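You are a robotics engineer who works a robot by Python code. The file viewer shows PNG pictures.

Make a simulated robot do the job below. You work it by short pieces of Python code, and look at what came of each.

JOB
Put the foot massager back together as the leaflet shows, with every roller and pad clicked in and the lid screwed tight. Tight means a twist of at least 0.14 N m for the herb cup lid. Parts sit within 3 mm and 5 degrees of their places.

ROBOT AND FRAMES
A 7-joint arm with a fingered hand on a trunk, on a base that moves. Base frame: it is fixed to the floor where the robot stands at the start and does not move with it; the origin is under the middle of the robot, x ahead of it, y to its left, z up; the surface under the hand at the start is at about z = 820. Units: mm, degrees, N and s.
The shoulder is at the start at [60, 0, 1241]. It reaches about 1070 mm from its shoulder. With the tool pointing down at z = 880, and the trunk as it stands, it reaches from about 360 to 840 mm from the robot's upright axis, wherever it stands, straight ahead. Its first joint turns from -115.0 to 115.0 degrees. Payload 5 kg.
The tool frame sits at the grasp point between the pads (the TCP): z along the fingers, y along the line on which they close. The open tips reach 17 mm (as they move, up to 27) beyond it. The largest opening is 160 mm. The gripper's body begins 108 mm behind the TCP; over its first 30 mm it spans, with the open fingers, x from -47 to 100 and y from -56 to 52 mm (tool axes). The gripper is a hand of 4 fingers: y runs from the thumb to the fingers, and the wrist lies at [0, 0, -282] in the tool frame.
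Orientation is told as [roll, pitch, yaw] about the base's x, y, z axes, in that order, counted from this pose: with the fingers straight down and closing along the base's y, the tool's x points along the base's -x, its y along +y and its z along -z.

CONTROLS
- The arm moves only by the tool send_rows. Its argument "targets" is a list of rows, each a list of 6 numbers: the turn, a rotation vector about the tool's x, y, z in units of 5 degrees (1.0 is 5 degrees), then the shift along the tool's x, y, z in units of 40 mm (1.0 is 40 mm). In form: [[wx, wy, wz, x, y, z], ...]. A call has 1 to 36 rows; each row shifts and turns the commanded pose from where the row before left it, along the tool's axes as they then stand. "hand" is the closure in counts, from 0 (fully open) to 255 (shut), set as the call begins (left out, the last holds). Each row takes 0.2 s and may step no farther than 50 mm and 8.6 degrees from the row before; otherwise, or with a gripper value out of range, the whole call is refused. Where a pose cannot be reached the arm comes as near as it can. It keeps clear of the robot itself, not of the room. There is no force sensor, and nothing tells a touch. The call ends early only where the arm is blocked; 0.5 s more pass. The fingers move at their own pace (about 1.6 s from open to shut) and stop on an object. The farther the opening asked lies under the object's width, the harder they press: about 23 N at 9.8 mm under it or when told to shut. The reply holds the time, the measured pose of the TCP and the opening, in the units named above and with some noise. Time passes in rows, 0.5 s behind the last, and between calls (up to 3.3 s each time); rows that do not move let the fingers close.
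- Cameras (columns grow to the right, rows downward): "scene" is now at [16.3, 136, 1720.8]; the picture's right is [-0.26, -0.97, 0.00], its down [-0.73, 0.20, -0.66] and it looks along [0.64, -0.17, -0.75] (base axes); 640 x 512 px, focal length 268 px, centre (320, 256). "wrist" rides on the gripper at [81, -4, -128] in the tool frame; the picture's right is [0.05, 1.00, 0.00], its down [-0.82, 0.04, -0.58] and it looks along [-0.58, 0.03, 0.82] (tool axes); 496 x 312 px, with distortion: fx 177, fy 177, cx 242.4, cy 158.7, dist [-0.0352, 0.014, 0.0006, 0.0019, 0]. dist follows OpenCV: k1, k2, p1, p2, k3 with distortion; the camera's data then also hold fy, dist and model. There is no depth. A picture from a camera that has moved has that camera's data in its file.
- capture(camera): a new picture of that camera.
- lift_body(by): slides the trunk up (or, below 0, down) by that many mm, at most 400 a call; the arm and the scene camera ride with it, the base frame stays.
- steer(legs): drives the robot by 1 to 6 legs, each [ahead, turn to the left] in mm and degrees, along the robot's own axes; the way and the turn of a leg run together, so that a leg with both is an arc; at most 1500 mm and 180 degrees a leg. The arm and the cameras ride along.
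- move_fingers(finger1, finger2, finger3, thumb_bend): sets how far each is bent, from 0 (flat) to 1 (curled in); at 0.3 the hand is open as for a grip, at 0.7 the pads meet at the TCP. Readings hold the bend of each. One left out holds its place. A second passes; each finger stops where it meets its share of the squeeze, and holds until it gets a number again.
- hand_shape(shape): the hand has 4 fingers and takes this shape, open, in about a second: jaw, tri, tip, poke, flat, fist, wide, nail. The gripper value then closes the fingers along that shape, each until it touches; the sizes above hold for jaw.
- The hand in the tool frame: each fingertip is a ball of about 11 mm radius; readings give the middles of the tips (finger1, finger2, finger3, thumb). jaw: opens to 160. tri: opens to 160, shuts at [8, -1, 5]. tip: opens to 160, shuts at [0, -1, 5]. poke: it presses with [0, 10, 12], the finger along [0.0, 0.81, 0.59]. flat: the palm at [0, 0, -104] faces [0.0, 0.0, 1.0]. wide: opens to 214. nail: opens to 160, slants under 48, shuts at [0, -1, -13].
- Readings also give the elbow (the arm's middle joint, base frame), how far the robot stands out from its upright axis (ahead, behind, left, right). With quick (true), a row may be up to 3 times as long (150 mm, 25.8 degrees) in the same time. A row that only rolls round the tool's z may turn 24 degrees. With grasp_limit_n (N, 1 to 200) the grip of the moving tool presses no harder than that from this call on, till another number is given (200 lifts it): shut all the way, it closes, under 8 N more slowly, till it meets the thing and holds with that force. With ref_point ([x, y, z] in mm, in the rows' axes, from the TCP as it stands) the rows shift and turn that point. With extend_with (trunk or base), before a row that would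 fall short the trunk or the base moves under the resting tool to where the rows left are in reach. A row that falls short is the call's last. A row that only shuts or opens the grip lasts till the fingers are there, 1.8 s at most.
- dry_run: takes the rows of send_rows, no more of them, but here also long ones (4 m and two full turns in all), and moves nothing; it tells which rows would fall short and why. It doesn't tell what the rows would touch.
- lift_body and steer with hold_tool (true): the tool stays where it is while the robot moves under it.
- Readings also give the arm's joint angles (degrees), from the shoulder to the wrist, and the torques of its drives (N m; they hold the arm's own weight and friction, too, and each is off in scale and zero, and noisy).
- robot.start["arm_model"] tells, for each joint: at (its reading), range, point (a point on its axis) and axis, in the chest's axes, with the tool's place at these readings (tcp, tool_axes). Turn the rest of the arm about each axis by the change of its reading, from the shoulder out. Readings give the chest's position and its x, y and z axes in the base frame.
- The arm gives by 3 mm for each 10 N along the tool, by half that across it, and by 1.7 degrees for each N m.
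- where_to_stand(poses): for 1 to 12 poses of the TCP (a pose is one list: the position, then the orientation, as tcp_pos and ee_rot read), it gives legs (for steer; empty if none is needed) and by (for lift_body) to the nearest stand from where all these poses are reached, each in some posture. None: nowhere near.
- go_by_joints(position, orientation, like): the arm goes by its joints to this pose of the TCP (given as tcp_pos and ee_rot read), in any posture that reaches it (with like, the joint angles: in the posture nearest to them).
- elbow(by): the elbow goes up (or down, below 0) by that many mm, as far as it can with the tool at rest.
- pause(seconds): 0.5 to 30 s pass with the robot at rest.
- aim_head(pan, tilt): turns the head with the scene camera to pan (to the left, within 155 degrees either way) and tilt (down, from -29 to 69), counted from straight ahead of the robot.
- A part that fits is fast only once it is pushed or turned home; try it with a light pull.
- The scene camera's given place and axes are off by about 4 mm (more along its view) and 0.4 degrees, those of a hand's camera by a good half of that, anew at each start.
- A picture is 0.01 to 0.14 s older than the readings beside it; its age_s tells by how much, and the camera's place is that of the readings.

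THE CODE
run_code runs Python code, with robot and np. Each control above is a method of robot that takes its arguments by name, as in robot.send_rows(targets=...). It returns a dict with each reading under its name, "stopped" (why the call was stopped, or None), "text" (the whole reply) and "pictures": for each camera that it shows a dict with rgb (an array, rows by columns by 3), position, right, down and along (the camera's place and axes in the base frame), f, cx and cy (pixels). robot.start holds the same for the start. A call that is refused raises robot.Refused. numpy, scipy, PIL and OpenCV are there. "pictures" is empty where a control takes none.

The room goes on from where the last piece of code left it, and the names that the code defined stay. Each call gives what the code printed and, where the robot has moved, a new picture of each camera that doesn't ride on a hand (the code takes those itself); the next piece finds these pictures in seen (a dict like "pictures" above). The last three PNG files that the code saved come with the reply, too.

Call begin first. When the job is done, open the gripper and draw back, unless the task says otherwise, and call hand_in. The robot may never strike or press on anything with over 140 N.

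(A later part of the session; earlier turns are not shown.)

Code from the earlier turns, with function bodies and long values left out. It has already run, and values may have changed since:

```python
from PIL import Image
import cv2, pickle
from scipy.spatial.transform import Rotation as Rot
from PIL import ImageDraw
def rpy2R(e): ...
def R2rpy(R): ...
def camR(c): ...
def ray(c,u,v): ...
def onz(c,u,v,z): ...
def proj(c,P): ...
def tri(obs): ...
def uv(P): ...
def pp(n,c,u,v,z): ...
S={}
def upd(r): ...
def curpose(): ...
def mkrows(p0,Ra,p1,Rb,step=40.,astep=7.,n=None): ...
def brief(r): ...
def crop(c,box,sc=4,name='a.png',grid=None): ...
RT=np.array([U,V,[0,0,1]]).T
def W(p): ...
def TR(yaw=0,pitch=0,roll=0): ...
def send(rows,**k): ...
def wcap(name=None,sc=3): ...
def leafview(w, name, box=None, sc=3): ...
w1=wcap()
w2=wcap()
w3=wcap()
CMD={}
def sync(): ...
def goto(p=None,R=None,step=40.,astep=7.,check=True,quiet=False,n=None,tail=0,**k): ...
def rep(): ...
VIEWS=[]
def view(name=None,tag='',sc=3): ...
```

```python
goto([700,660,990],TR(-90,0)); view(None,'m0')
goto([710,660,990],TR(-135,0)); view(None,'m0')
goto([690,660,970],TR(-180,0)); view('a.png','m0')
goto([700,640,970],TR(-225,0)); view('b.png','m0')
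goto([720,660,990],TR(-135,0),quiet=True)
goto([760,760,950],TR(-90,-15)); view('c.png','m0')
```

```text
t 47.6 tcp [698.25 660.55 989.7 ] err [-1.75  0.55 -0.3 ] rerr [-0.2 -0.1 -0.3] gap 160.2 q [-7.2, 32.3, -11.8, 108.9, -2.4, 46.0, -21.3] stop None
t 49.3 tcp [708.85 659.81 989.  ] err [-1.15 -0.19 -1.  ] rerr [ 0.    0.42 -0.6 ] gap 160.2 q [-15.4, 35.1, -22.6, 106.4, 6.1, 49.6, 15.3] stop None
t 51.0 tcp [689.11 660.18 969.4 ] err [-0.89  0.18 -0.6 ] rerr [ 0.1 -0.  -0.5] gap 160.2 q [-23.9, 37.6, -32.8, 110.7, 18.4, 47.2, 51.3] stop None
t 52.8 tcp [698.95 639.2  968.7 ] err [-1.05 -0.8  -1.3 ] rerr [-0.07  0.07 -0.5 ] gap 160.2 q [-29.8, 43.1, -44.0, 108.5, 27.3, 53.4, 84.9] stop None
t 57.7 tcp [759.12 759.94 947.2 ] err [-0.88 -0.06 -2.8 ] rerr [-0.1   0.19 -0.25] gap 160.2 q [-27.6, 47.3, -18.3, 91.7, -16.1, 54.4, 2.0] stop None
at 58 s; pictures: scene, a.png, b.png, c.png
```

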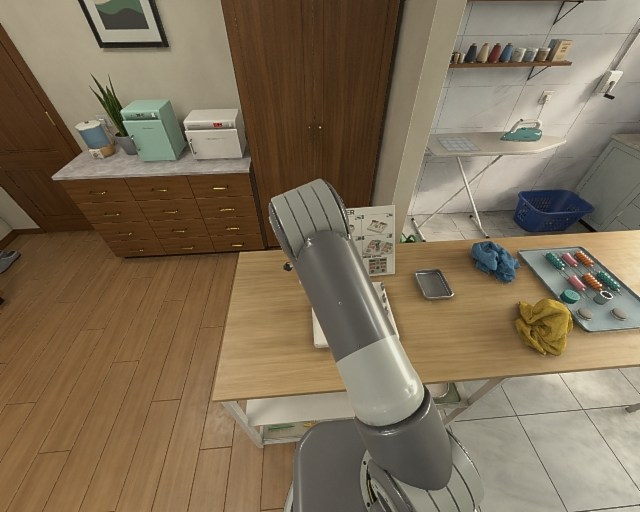

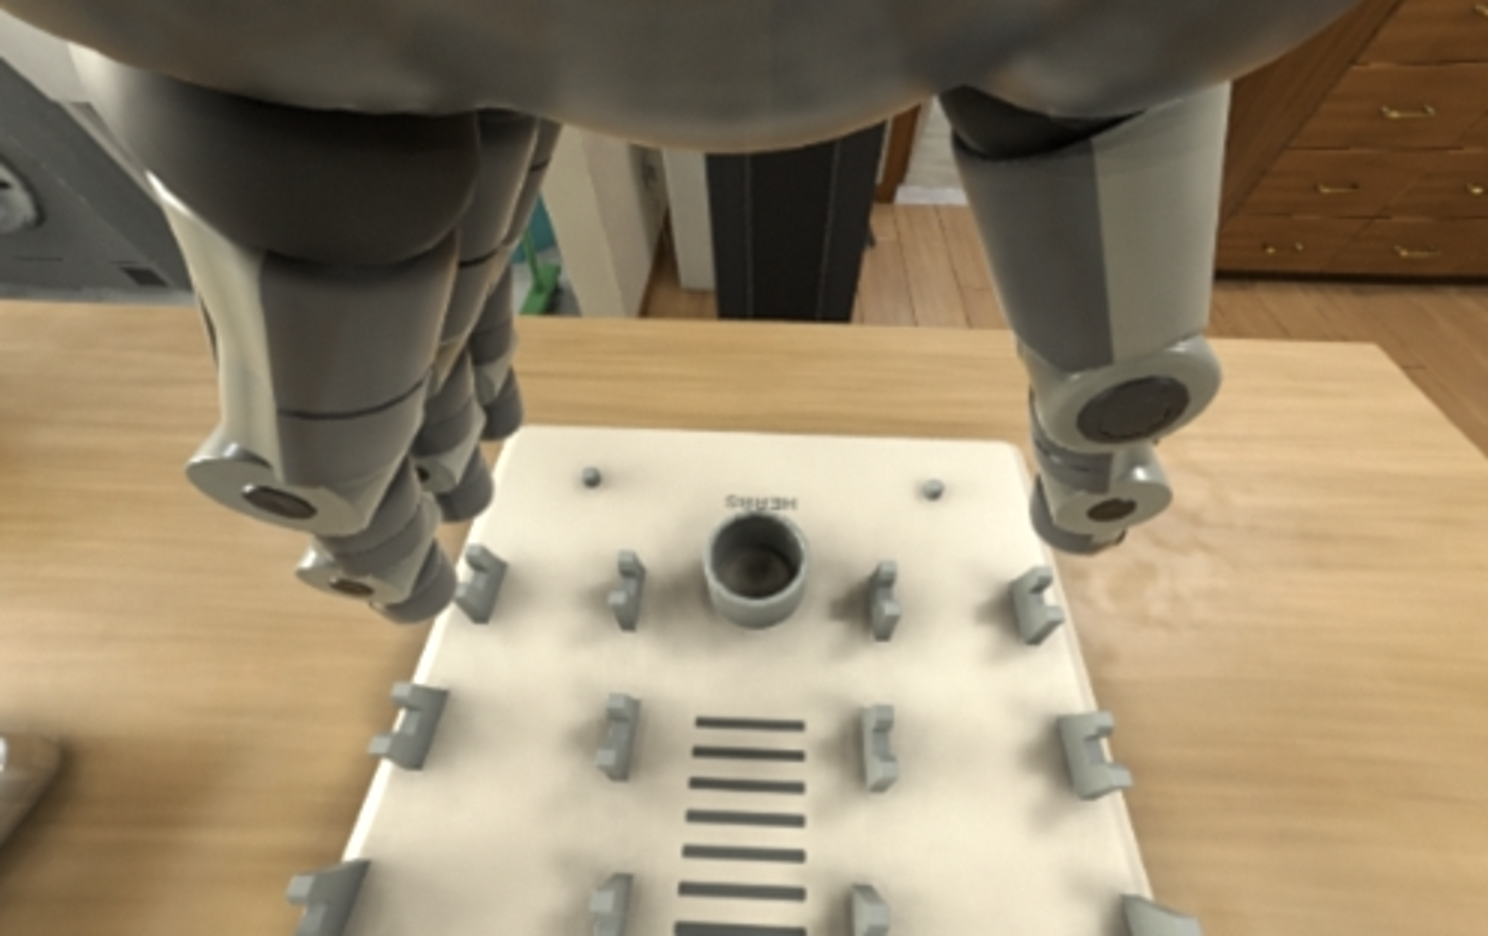

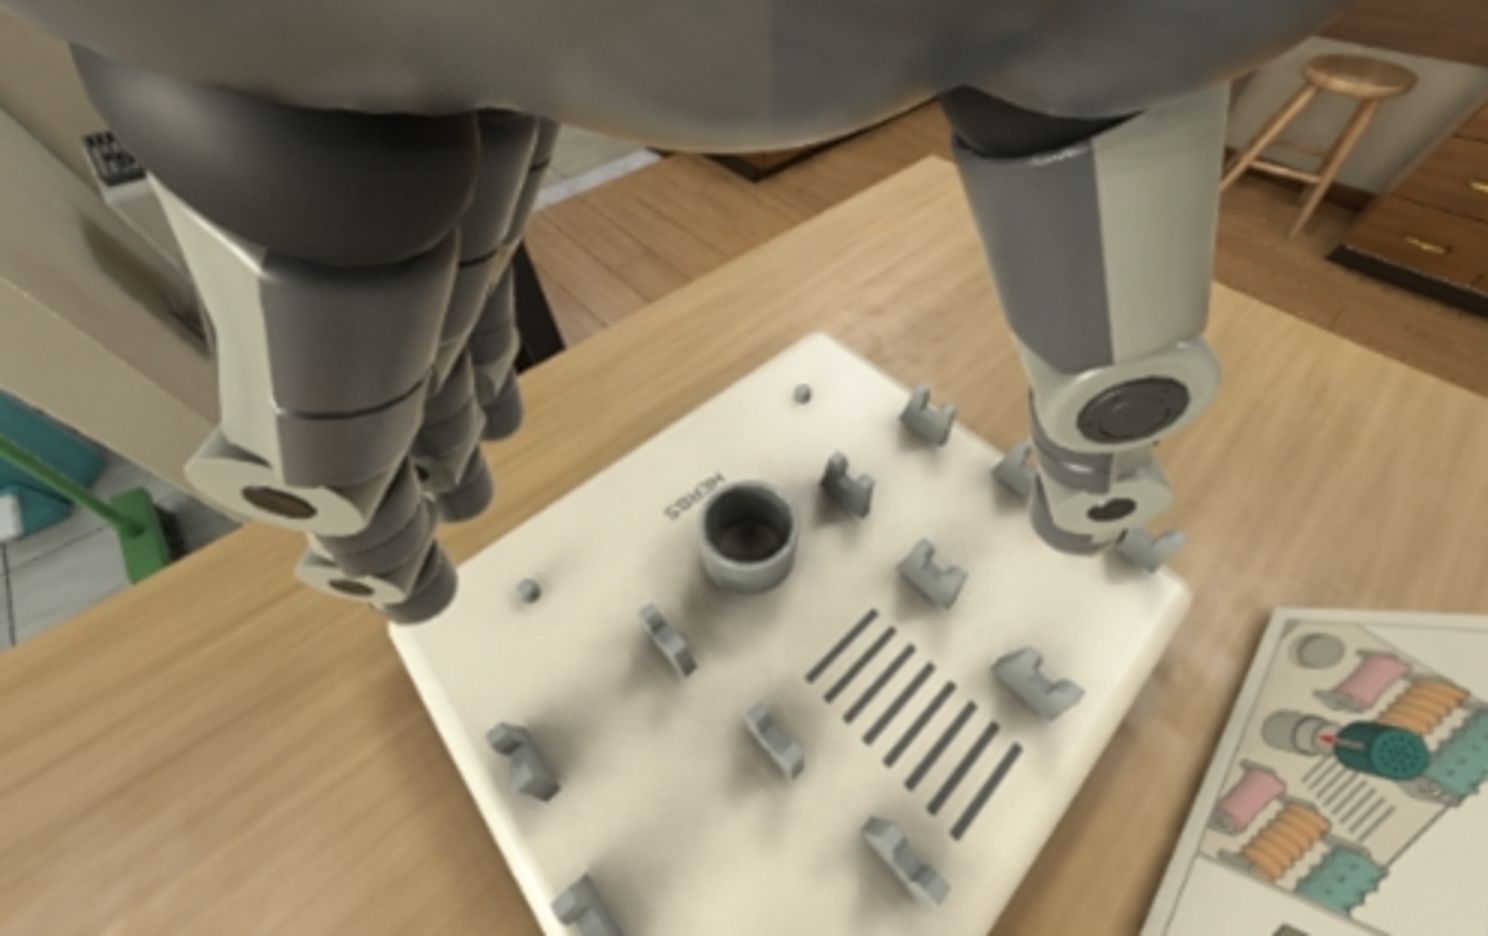

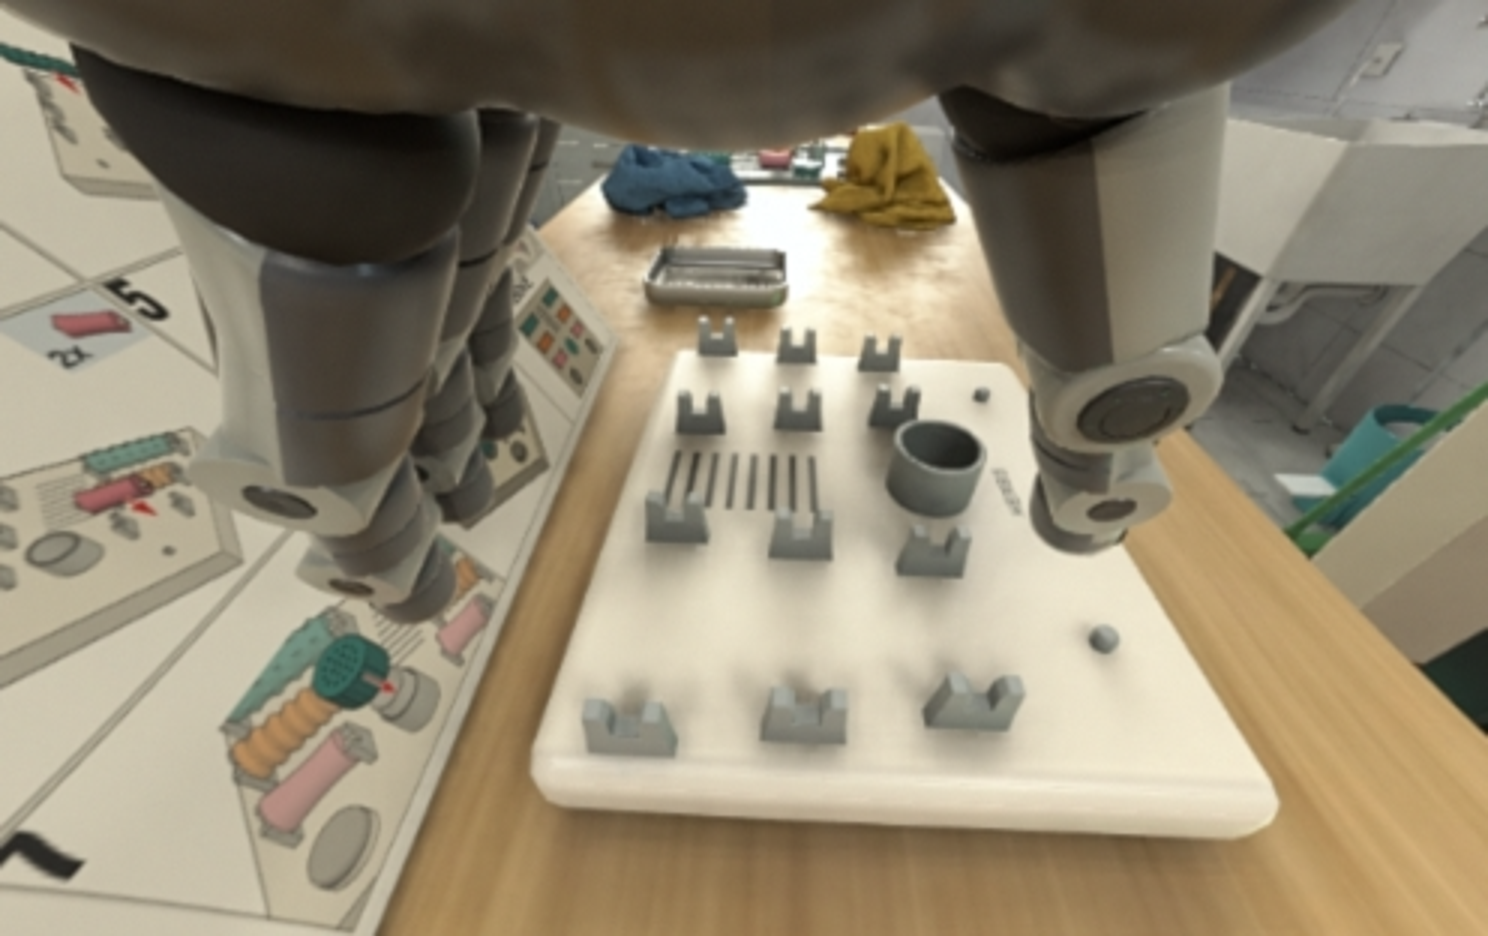

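```python
def f3(x,y,sc=3): return (495-((x+0.5)/sc-0.5), 311-((y+0.5)/sc-0.5))
M0=[v for v in VIEWS if v['tag']=='m0']
print(len(M0))
obs={'ventFL':[(0,716,605),(1,889,635),(2,527,617),(4,728,426),(6,777,486),(7,759,835),(10,805,726),(11,875,611)],
'ventFR':[(0,803,608),(1,992,638),(2,626,622),(4,812,429),(6,779,417),(7,765,690),(10,696,721),(11,809,680)],
'ventBL':[(0,729,481),(1,880,474),(2,560,461),(4,738,328),(7,526,823),(11,1020,745)],
'studL':[(0,517,874),(4,537,636),(6,1053,634),(10,932,489),(11,802,393),(12,1103,638)],
'studR':[(0,974,898),(4,986,655),(6,971,333),(10,591,477),(11,528,591),(12,982,395)]}
for k,o in obs.items():
    P,e=tri([(M0[i],*f3(x,y)) for i,x,y in o]);print(k,uv(P),np.array(e).round(1).tolist())
def ortho(w,box,z,sc=3):
    u0,u1,v0,v1=box
    us=np.arange(u1,u0,-1/sc); vs=np.arange(v1,v0,-1/sc)
    UU,VV=np.meshgrid(us,vs,indexing='ij')
    P=np.stack([UU,VV,np.full_like(UU,z)],-1).reshape(-1,3)@RT.T
    q=proj(w,P).reshape(*UU.shape,2).astype(np.float32)
    return cv2.remap(w['rgb'],q[...,0],q[...,1],cv2.INTER_CUBIC)
for w in M0[:3]:
    p,R=w['tcp']; print(R.T@(w['position']-p), Rot.from_matrix(R.T@camR(w)).as_rotvec(degrees=True))
```

```text
13
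ventFL [733.81 680.73 857.86] [[-0.1, 0.2], [0.1, 0.0], [-1.3, 1.3], [-0.3, 0.5], [-0.3, -1.0], [-0.8, 0.5], [-0.3, 1.3], [-0.3, 0.4]]
ventFR [734.03 636.15 857.66] [[0.4, -0.0], [0.4, -0.1], [-1.4, 1.5], [-0.4, 0.6], [-0.2, -0.4], [-0.5, 0.1], [-0.6, 1.0], [0.2, 0.4]]
ventBL [810.   681.23 858.06] [[0.6, 0.1], [0.2, -0.1], [-1.2, 1.0], [0.1, 0.2], [-1.5, 0.6], [0.2, 0.8]]
studL [618.51 748.74 860.6 ] [[-0.9, 0.4], [-1.0, 0.2], [-1.2, -0.9], [-0.6, 0.7], [-0.3, -0.4], [0.3, 0.3]]
studR [618.77 567.23 860.15] [[-0.6, 0.2], [-1.0, 0.0], [-0.5, -0.5], [-0.4, 0.7], [-0.7, -0.0], [0.6, 0.1]]
[  80.42   -4.94 -129.4 ] [-28.13 -26.69  84.05]
[  80.17   -5.01 -127.94] [-28.02 -26.67  83.95]
[  80.64   -3.98 -127.06] [-28.33 -26.85  83.86]
at 58 s; pictures: none, as the robot has not moved
```

```python
for i in range(8):
    r=robot.pause(seconds=0.5); upd(r); w=wcap(); p,R=curpose()
    print(r['t'],r['tcp_pos'],r['ee_rot'],w['position'],R.T@(w['position']-p), Rot.from_matrix(R.T@camR(w)).as_rotvec(degrees=True),r['joint angles'],r['chest position'])
```

```text
58.2 [904.4, 579.2, 947.5] [0.0, -15.2, -102.8] [ 925.8  689.2 1050.3] [  81.14   -3.5  -128.57] [-28.01 -26.65  84.01] [-27.5, 47.3, -18.3, 91.8, -16.0, 54.3, 2.1] [264.7, 634.9, 1241.2]
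58.7 [904.5, 579.1, 947.5] [0.0, -15.2, -102.8] [ 925.8  689.1 1050.2] [  81.14   -3.6  -128.47] [-28.   -26.65  84.02] [-27.5, 47.3, -18.3, 91.8, -16.0, 54.3, 2.1] [264.8, 634.9, 1241.2]
59.2 [904.5, 579.1, 947.5] [0.0, -15.2, -102.8] [ 925.8  689.1 1050.2] [  81.14   -3.6  -128.47] [-27.99 -26.65  84.02] [-27.5, 47.3, -18.3, 91.8, -16.0, 54.3, 2.1] [264.7, 634.9, 1241.2]
59.7 [904.4, 579.1, 947.5] [0.0, -15.2, -102.8] [ 925.8  689.1 1050.2] [  81.16   -3.5  -128.47] [-27.99 -26.65  84.02] [-27.5, 47.3, -18.3, 91.8, -16.0, 54.3, 2.1] [264.7, 634.9, 1241.2]
60.2 [904.5, 579.1, 947.5] [0.0, -15.2, -102.8] [ 925.8  689.1 1050.2] [  81.14   -3.6  -128.47] [-27.99 -26.65  84.02] [-27.5, 47.3, -18.3, 91.8, -16.0, 54.3, 2.1] [264.7, 634.9, 1241.2]
60.7 [904.4, 579.1, 947.5] [0.0, -15.2, -102.8] [ 925.8  689.1 1050.2] [  81.16   -3.5  -128.47] [-27.99 -26.65  84.02] [-27.5, 47.3, -18.3, 91.8, -16.0, 54.3, 2.1] [264.7, 634.9, 1241.2]
61.2 [904.4, 579.1, 947.5] [0.0, -15.2, -102.8] [ 925.8  689.1 1050.2] [  81.16   -3.5  -128.47] [-27.99 -26.65  84.02] [-27.5, 47.3, -18.3, 91.8, -16.0, 54.3, 2.1] [264.7, 634.9, 1241.2]
61.7 [904.4, 579.1, 947.5] [0.0, -15.2, -102.8] [ 925.8  689.1 1050.2] [  81.16   -3.5  -128.47] [-27.99 -26.65  84.02] [-27.5, 47.3, -18.3, 91.8, -16.0, 54.3, 2.1] [264.7, 634.9, 1241.2]
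at 62 s; pictures: scene
```

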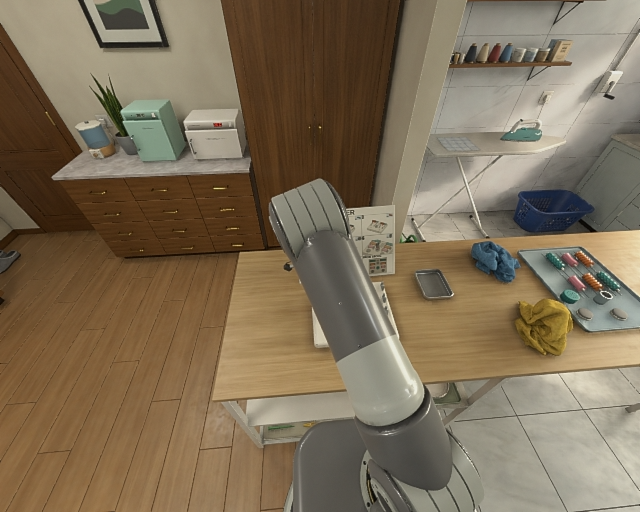

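```python
from scipy.optimize import least_squares
from scipy.ndimage import map_coordinates, gaussian_filter
from scipy.special import erf
def gray(w): return w['rgb'].astype(float).mean(2)
def lin(w): return ((w['rgb']/255.)**2.2).mean(2)
box=(580,860,500,820)
ims=[ortho(w,box,858,1.2) for w in M0[:12]]
Image.fromarray(np.vstack([np.hstack(ims[i*4:i*4+4]) for i in range(3)])).save('a.png')
Image.fromarray(ortho(M0[7],(640,830,600,720),858,6)).save('b.png')
```

```text
at 62 s; pictures: a.png, b.png
```

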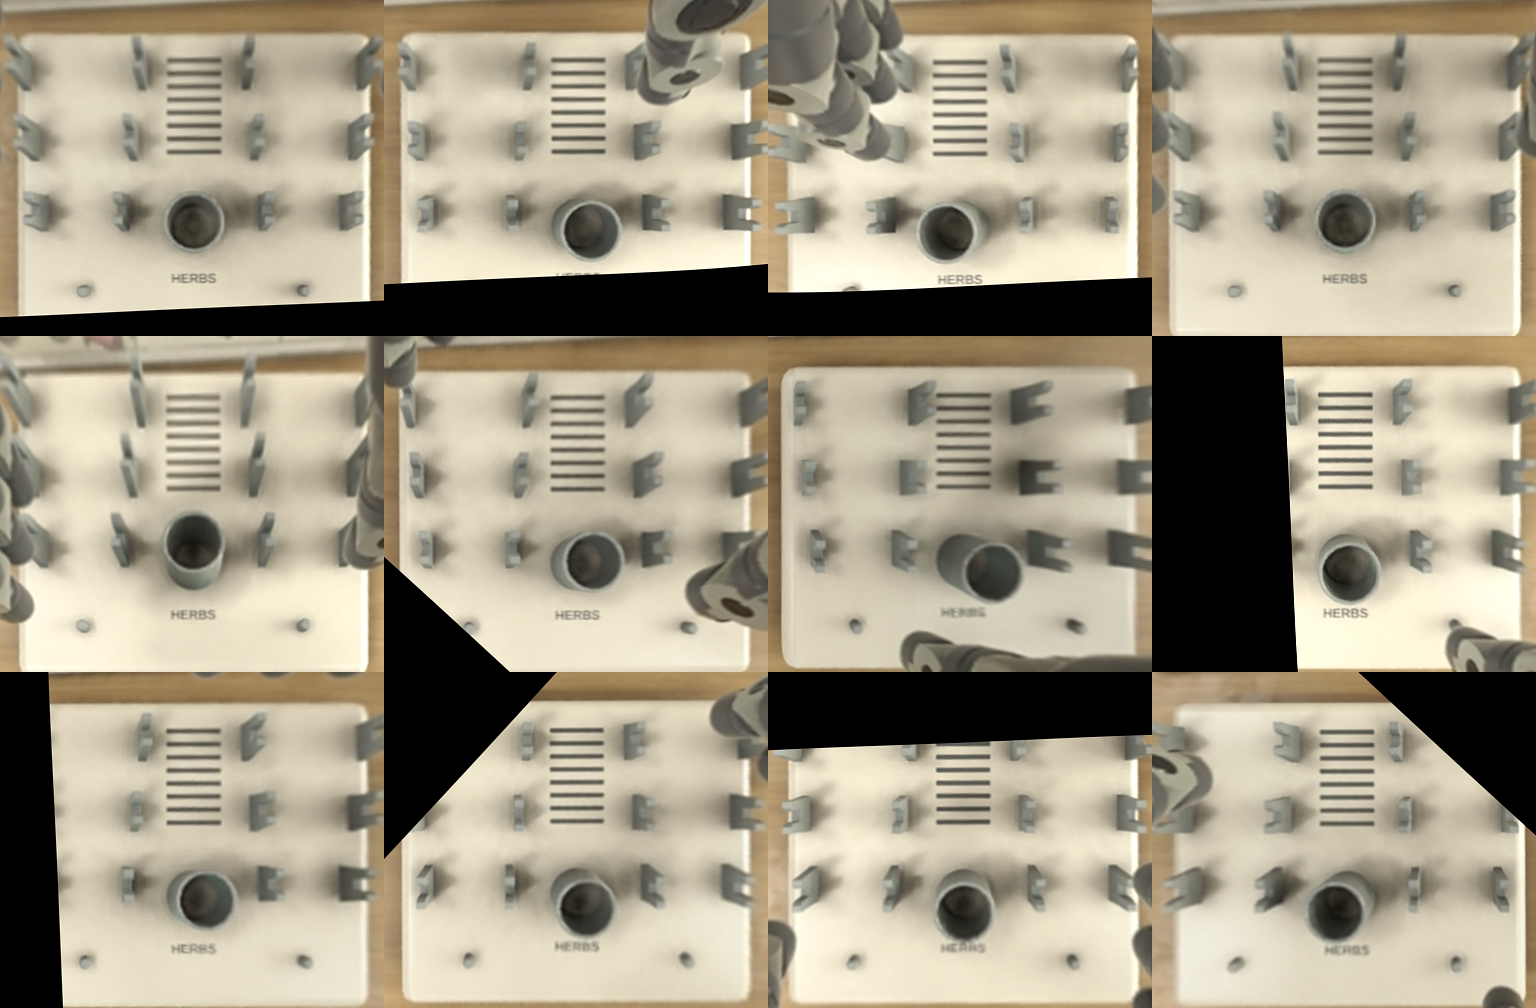

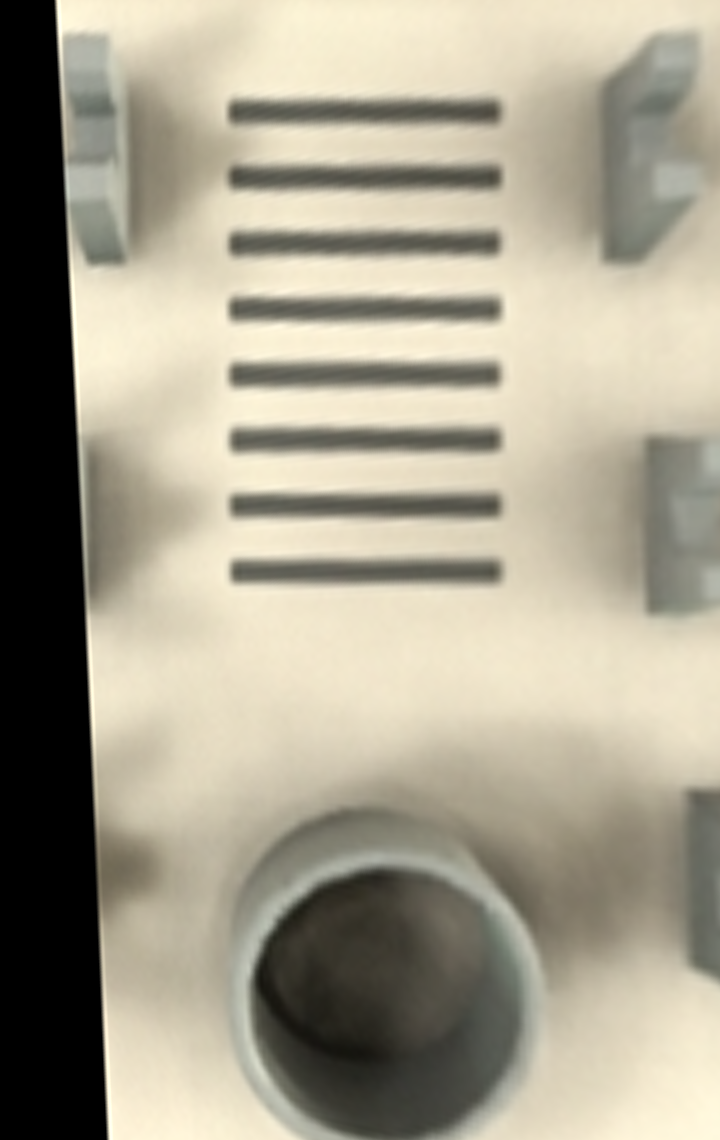

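```python
# hand mask for the open jaw (from variance across the views)
st=np.stack([gray(w) for w in M0])
hm=np.zeros((312,496),np.uint8)
for poly in [[(0,0),(1488,0),(1400,40),(1240,100),(1235,400),(1185,500),(1130,565),(1030,565),(1010,380),(940,130),(760,165),(570,140),(535,300),(535,440),(470,540),(465,620),(400,640),(285,590),(175,480),(170,280),(60,70),(0,40)]]:
    cv2.fillPoly(hm,[np.array([f3(x,y) for x,y in poly]).round().astype(np.int32)],1)
def patch(w,P,e1,e2,h,sc=2,mask=None):
    a=np.arange(-h,h+1e-6,1/sc); A,B=np.meshgrid(a,a)
    X=(P+A[...,None]*e1+B[...,None]*e2).reshape(-1,3)@RT.T
    if ((X-w['position'])@np.array(w['along'])).min()<30: return None
    Xc=(X-w['position'])@camR(w)
    if np.abs(Xc[:,0]/Xc[:,2]).max()>1.5: return None
    q=proj(w,X).reshape(*A.shape,2).astype(np.float32)
    if q.min()<1 or q[...,0].max()>494 or q[...,1].max()>310: return None
    if mask is not None and cv2.remap(mask,q[...,0],q[...,1],cv2.INTER_NEAREST).any(): return None
    return cv2.remap(gray(w).astype(np.float32),q[...,0],q[...,1],cv2.INTER_CUBIC)
def match(T,I):
    c=cv2.matchTemplate(I,T,cv2.TM_CCOEFF_NORMED); j,i=np.unravel_index(c.argmax(),c.shape)
    if i in(0,c.shape[1]-1) or j in (0,c.shape[0]-1): return None
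    dx=(c[j,i-1]-c[j,i+1])/(2*(c[j,i-1]-2*c[j,i]+c[j,i+1])); dy=(c[j-1,i]-c[j+1,i])/(2*(c[j-1,i]-2*c[j,i]+c[j+1,i]))
    return i+dx-(c.shape[1]-1)/2, j+dy-(c.shape[0]-1)/2, c[j,i]
ALL=M0+[w1,w2,w3]
pts=[];ob=[]
eu,ev=np.array([1.,0,0]),np.array([0,1.,0])
def addpt(P,e1,e2,h,ref,srch=4,thr=0.85):
    T=patch(ALL[ref],P,e1,e2,h,3,hm)
    if T is None: return
    o=[]
    for k,w in enumerate(ALL):
        I=patch(w,P,e1,e2,h+srch,3,hm)
        if I is None: continue
        m=match(T,I)
        if m and m[2]>thr: o.append((k,proj(w,W(P+e1*m[0]/3+e2*m[1]/3))[0]))
    if len(o)>=3:
        for k,q in o: ob.append((k,len(pts),*q))
        pts.append(P)
for i in range(8):
    for v in (680.9,636): addpt(np.array([734+11*i,v,858.]),eu,ev,5,3,3.5,0.9)
for v in (668,658,648): addpt(np.array([628,v,858.]),eu,ev,8,3)
nm=len(pts)
O=np.array([1032,868,1092.]); ex=np.array([16,-421,4.]); ex/=np.linalg.norm(ex); ey=np.array([-153,-9.5,-262.]); ey-=ex*(ey@ex); ey/=np.linalg.norm(ey)
for x in range(25,410,22):
    for y in range(120,300,22):
        P=O+ex*x+ey*y
        for ref in ([14,13,0] if x<210 else [13,14,0]):
            T=patch(ALL[ref],P,ex,ey,11,3,hm)
            if T is not None:
                gy,gx=np.gradient(T); ev_=np.linalg.eigvalsh(np.cov(np.stack([gx.ravel(),gy.ravel()])))
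                if ev_[0]>1.5: addpt(P,ex,ey,11,ref,7,0.85)
                break
ob=np.array(ob); pts=np.array(pts); print(nm,len(pts),len(ob),np.bincount(ob[:,0].astype(int)))
KW=np.array([[177,0,242.4],[0,177,158.7],[0,0,1.]]); DW=np.array(M0[0]['dist'],float)
def projc(Xc):
    x=Xc[:,0]/Xc[:,2];y=Xc[:,1]/Xc[:,2];r2=x*x+y*y;k1,k2,p1,p2,k3=DW
    f=1+k1*r2+k2*r2*r2
    return np.stack([177*(x*f+2*p1*x*y+p2*(r2+2*x*x))+242.4,177*(y*f+p1*(r2+2*y*y)+2*p2*x*y)+158.7],1)
Cp=np.array([RT.T@w['position'] for w in ALL]); CR=np.array([RT.T@camR(w) for w in ALL])
nv=len(ALL); ki=ob[:,0].astype(int); pi=ob[:,1].astype(int)
def res(x):
    he=x[:6]; d=x[6:6+6*nv].reshape(nv,6); P=x[6+6*nv:].reshape(-1,3)
    Rc=CR@Rot.from_rotvec(np.radians(he[3:]+d[:,3:])).as_matrix(); pc=Cp+np.einsum('nij,nj->ni',CR,he[:3]+d[:,:3])
    Xc=np.einsum('nij,ni->nj',Rc[ki],P[pi]-pc[ki])
    e=(projc(Xc)-ob[:,2:])/0.15
    e=e/np.sqrt(np.sqrt(1+(e**2).sum(1,keepdims=True)/4))
    return np.concatenate([e.ravel(),(d/np.array([.6,.6,.6,.12,.12,.12])).ravel(),he/np.array([2.5,2.5,2.5,.3,.3,.3])])
x0=np.concatenate([np.zeros(6+6*nv),pts.ravel()])
sol=least_squares(res,x0)
cov=np.linalg.inv(sol.jac.T@sol.jac)
print('he',sol.x[:6],np.sqrt(np.diag(cov))[:6]); print(sol.x[6:6+6*nv].reshape(nv,6)); print('rms',np.sqrt((sol.fun[:2*len(ob)]**2).mean())*.15)
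print(sol.x[6+6*nv:].reshape(-1,3)[:nm])
```

```text
19 93 626 [67 45 43 52 46 45 25 25 28 23 12 29 18 64 67 37]
he [-0.17  0.64  1.44  0.03 -0.15  0.06] [0.24 0.51 0.57 0.05 0.06 0.07]
[[-0.02 -0.46  0.52  0.04  0.11  0.  ]
 [ 0.24 -0.6  -0.66  0.03  0.01  0.01]
 [-0.55  0.45 -0.17 -0.07 -0.06 -0.  ]
 [-0.03 -0.13  0.81  0.01 -0.04 -0.07]
 [-0.19  0.21  0.01 -0.06  0.04  0.02]
 [ 0.77  0.64  0.48  0.    0.04 -0.02]
 [ 0.05 -0.71 -0.98  0.05 -0.01 -0.12]
 [-0.17 -0.67  0.35  0.   -0.08 -0.01]
 [-0.07 -0.11  0.15  0.04  0.03  0.01]
 [-0.33  1.17 -0.67 -0.1   0.03  0.1 ]
 [-0.13  0.44 -0.37 -0.03 -0.04  0.04]
 [ 0.27 -0.21  0.28  0.04 -0.05 -0.01]
 [ 0.39 -0.04  0.63 -0.1   0.05  0.02]
 [ 0.04 -0.17  0.22  0.06 -0.07  0.01]
 [-0.41  0.15 -0.05  0.04 -0.03  0.09]
 [ 0.16  0.07 -0.45  0.04  0.05 -0.06]]
rms 0.05846574204402516
[[734.45 679.56 858.66]
 [734.41 635.21 858.58]
 [745.47 679.64 858.55]
 [745.3  635.3  858.71]
 [756.27 679.48 858.69]
 [756.34 635.3  858.7 ]
 [767.18 679.76 858.62]
 [767.17 635.29 858.57]
 [777.95 679.68 858.6 ]
 [778.01 635.2  858.58]
 [788.85 679.79 858.67]
 [788.79 635.07 858.6 ]
 [799.81 679.46 858.71]
 [799.77 635.14 858.54]
 [810.58 679.48 858.6 ]
 [810.66 635.12 858.66]
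 [629.49 666.98 858.65]
 [629.41 657.07 858.81]
 [629.42 647.09 858.73]]
at 62 s; pictures: none, as the robot has not moved
```

```python
HE=sol.x[:6].copy(); dd=sol.x[6:6+6*nv].reshape(nv,6)
def adj(w,d):
    R=camR(w); c=dict(w); c['position']=np.array(w['position'])+R@d[:3]; R2=R@Rot.from_rotvec(np.radians(d[3:])).as_matrix()
    c['right'],c['down'],c['along']=R2.T; return c
A0=[adj(w,HE+dd[i]) for i,w in enumerate(ALL)]
def plane_img(w,O,e1,e2,r1,r2,sc=10,grid=5,fr=None):
    fr=RT if fr is None else fr
    a=np.arange(r1[0],r1[1],np.sign(r1[1]-r1[0])/sc); b=np.arange(r2[0],r2[1],np.sign(r2[1]-r2[0])/sc)
    A,B=np.meshgrid(a,b); X=(np.array(O,float)+A[...,None]*np.array(e1,float)+B[...,None]*np.array(e2,float)).reshape(-1,3)@fr.T
    q=proj(w,X).reshape(*A.shape,2).astype(np.float32)
    im=Image.fromarray(cv2.remap(w['rgb'],q[...,0],q[...,1],cv2.INTER_LANCZOS4)); d=ImageDraw.Draw(im)
    if grid:
        for g in np.arange(np.ceil(min(r1)/grid)*grid,max(r1),grid):
            x=abs(g-r1[0])*sc
            for h in np.arange(np.ceil(min(r2)/grid)*grid,max(r2),grid):
                y=abs(h-r2[0])*sc; d.point([(x,y),(x+1,y),(x-1,y),(x,y+1),(x,y-1)],fill=(255,0,0))
            if g%(2*grid)==0: d.text((x-8,0),'%d'%g,fill=(0,0,255))
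        for h in np.arange(np.ceil(min(r2)/grid)*grid,max(r2),grid):
            if h%(2*grid)==0: d.text((0,abs(h-r2[0])*sc-5),'%d'%h,fill=(0,0,255))
    return np.array(im)
Image.fromarray(plane_img(A0[7],(0,0,858.5),(0,1,0),(1,0,0),(720,510),(830,655),7)).save('a.png')
Image.fromarray(plane_img(A0[12],(0,0,858.5),(0,1,0),(1,0,0),(820,610),(830,655),7)).save('b.png')
```

```text
at 62 s; pictures: a.png, b.png
```

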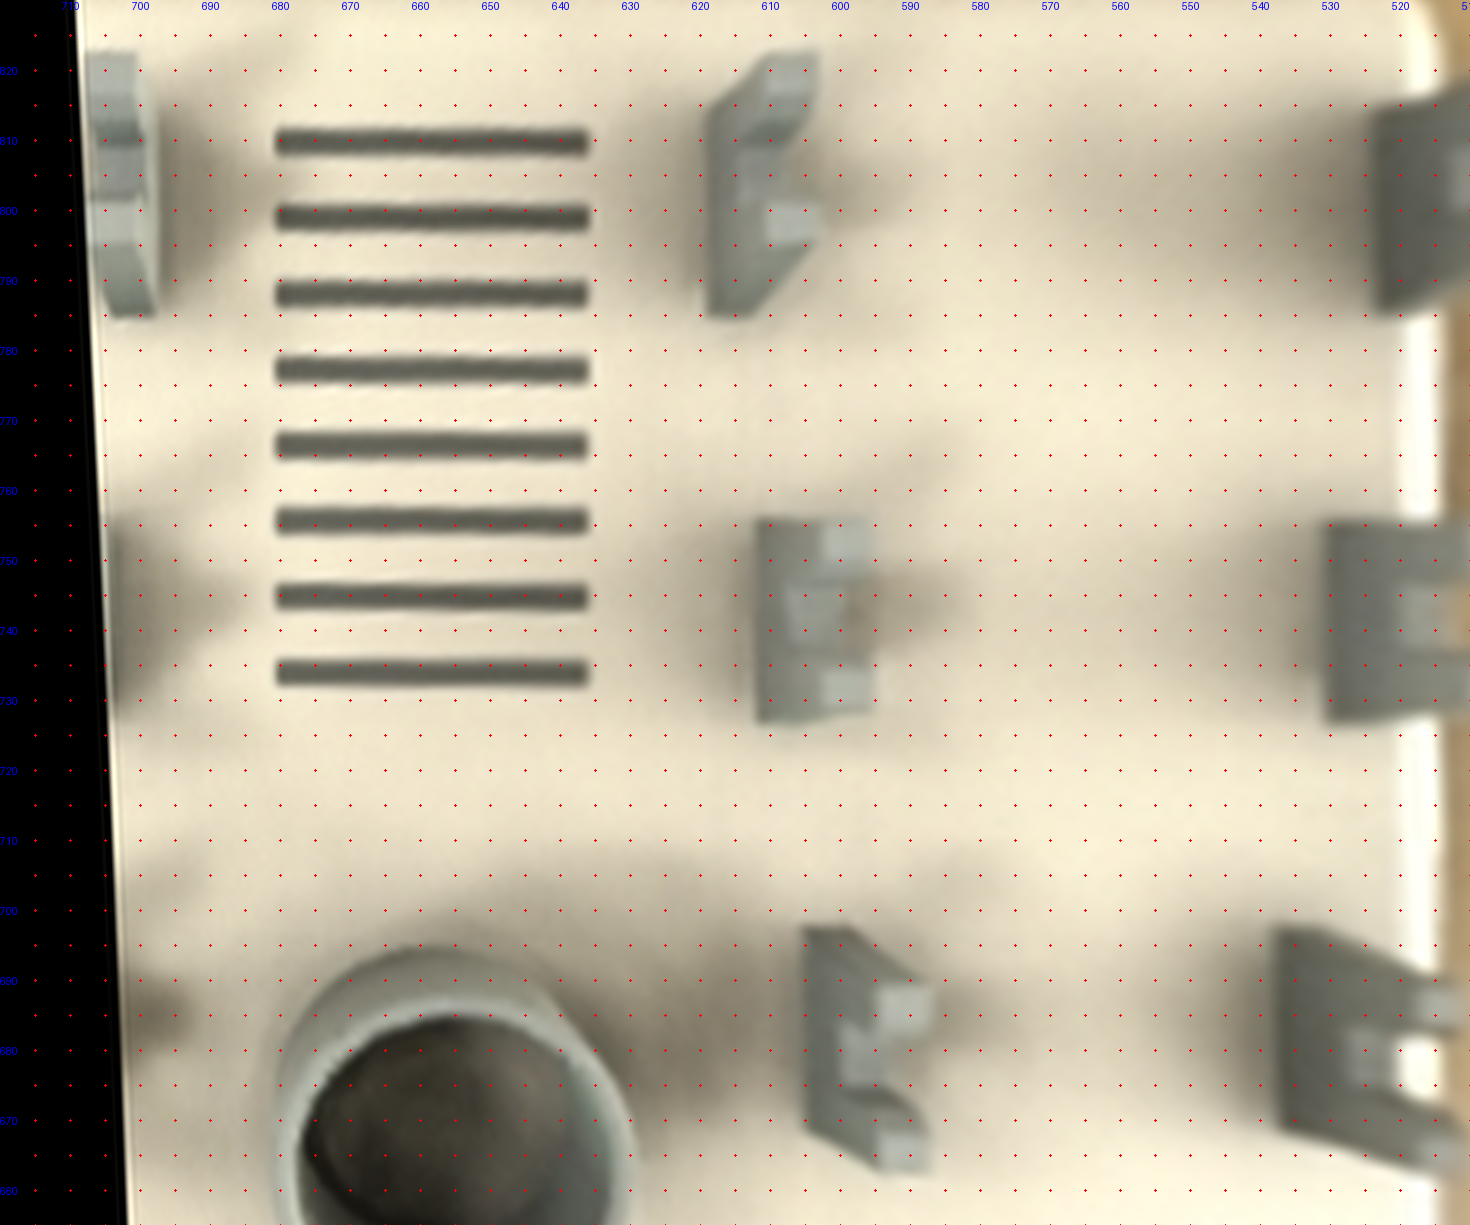

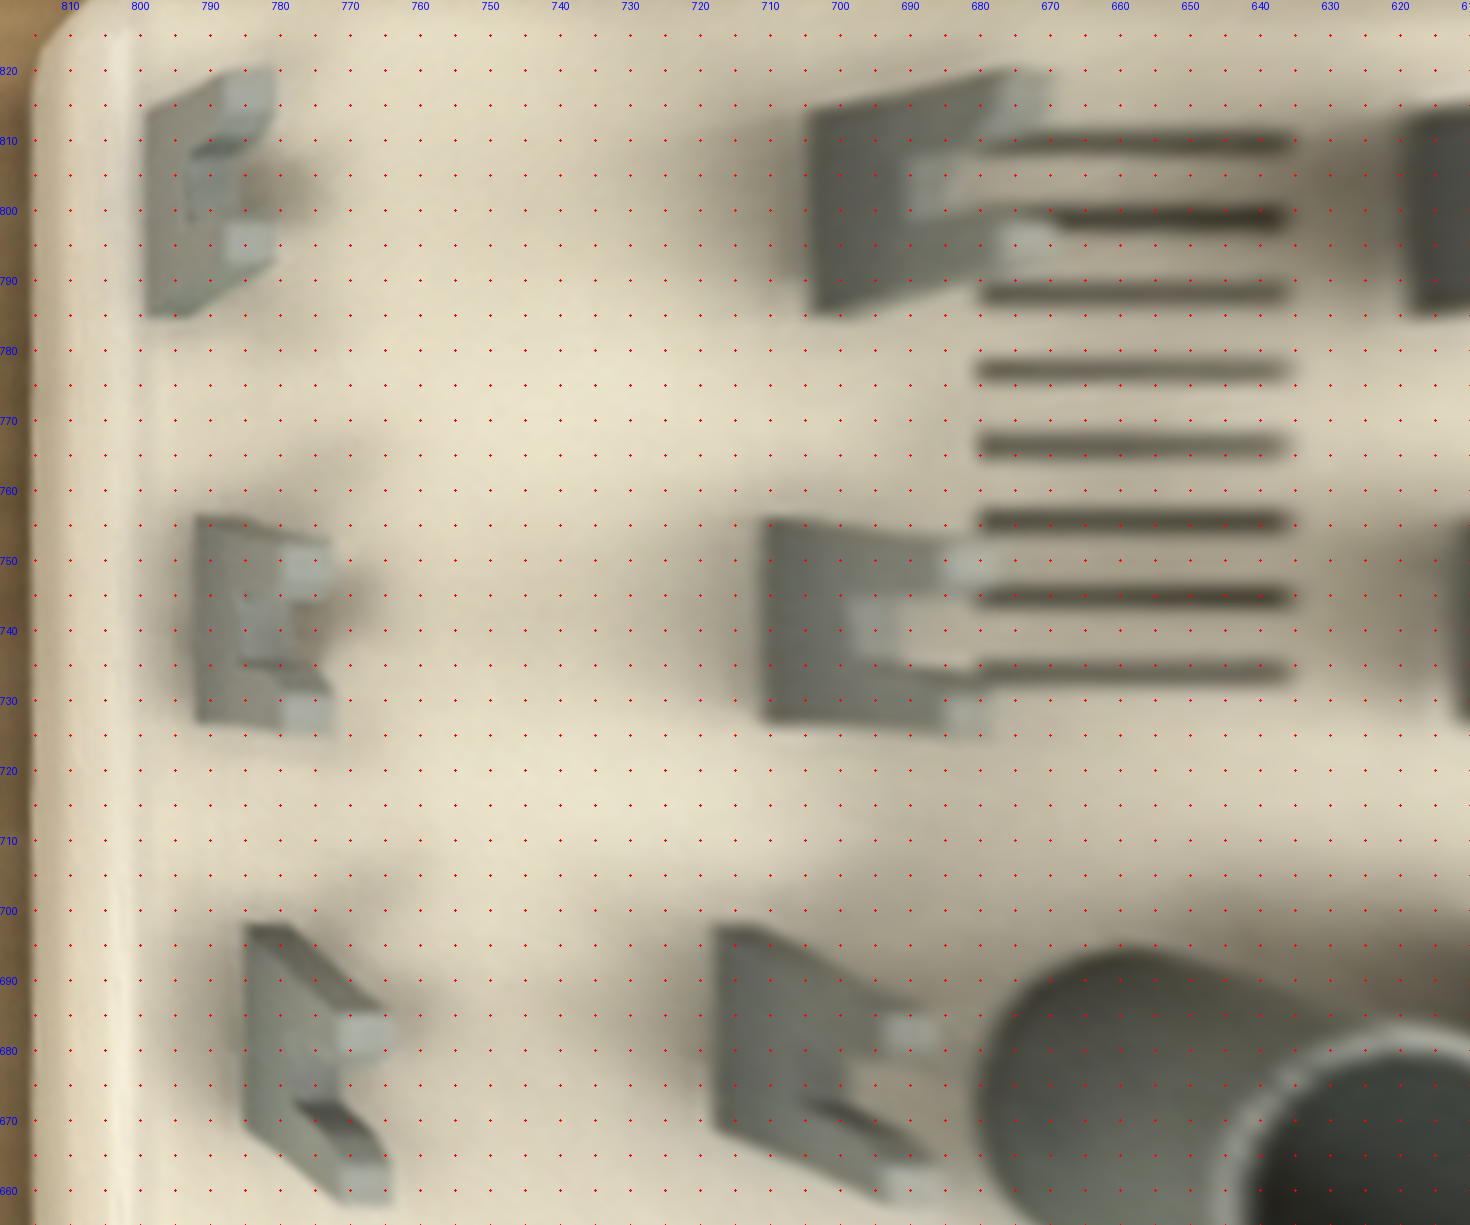

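```python
a=plane_img(A0[12],(0,704.5,0),(1,0,0),(0,0,1),(825,775),(905,850),10)
b=plane_img(A0[12],(0,711.3,0),(1,0,0),(0,0,1),(766,716),(905,850),10)
c=plane_img(A0[7],(0,531,0),(1,0,0),(0,0,1),(766,716),(905,850),10)
d=plane_img(A0[7],(0,537.8,0),(1,0,0),(0,0,1),(708,658),(905,850),10)
e=plane_img(A0[6],(0,612.2,0),(1,0,0),(0,0,1),(766,716),(905,850),10)
f=plane_img(A0[1],(0,537.8,0),(1,0,0),(0,0,1),(708,658),(905,850),10)
Image.fromarray(np.vstack([np.hstack([a,b,c]),np.hstack([d,e,f])])).save('a.png')
# well rim: edge fit of circle in several views
ims=[plane_img(A0[i],(0,0,893),(0,1,0),(1,0,0),(690,626),(704,640),6) for i in (0,1,2,4,6,7,10,12)]
Image.fromarray(np.vstack([np.hstack(ims[:4]),np.hstack(ims[4:])])).save('b.png')
ims=[plane_img(A0[i],(0,0,858.5),(0,1,0),(1,0,0),(v+15,v-15),(635,605),10) for v in (748.4,568) for i in (0,4,6,10,12)]
Image.fromarray(np.vstack([np.hstack(ims[:5]),np.hstack(ims[5:])])).save('c.png')
```

```text
at 62 s; pictures: a.png, b.png, c.png
```

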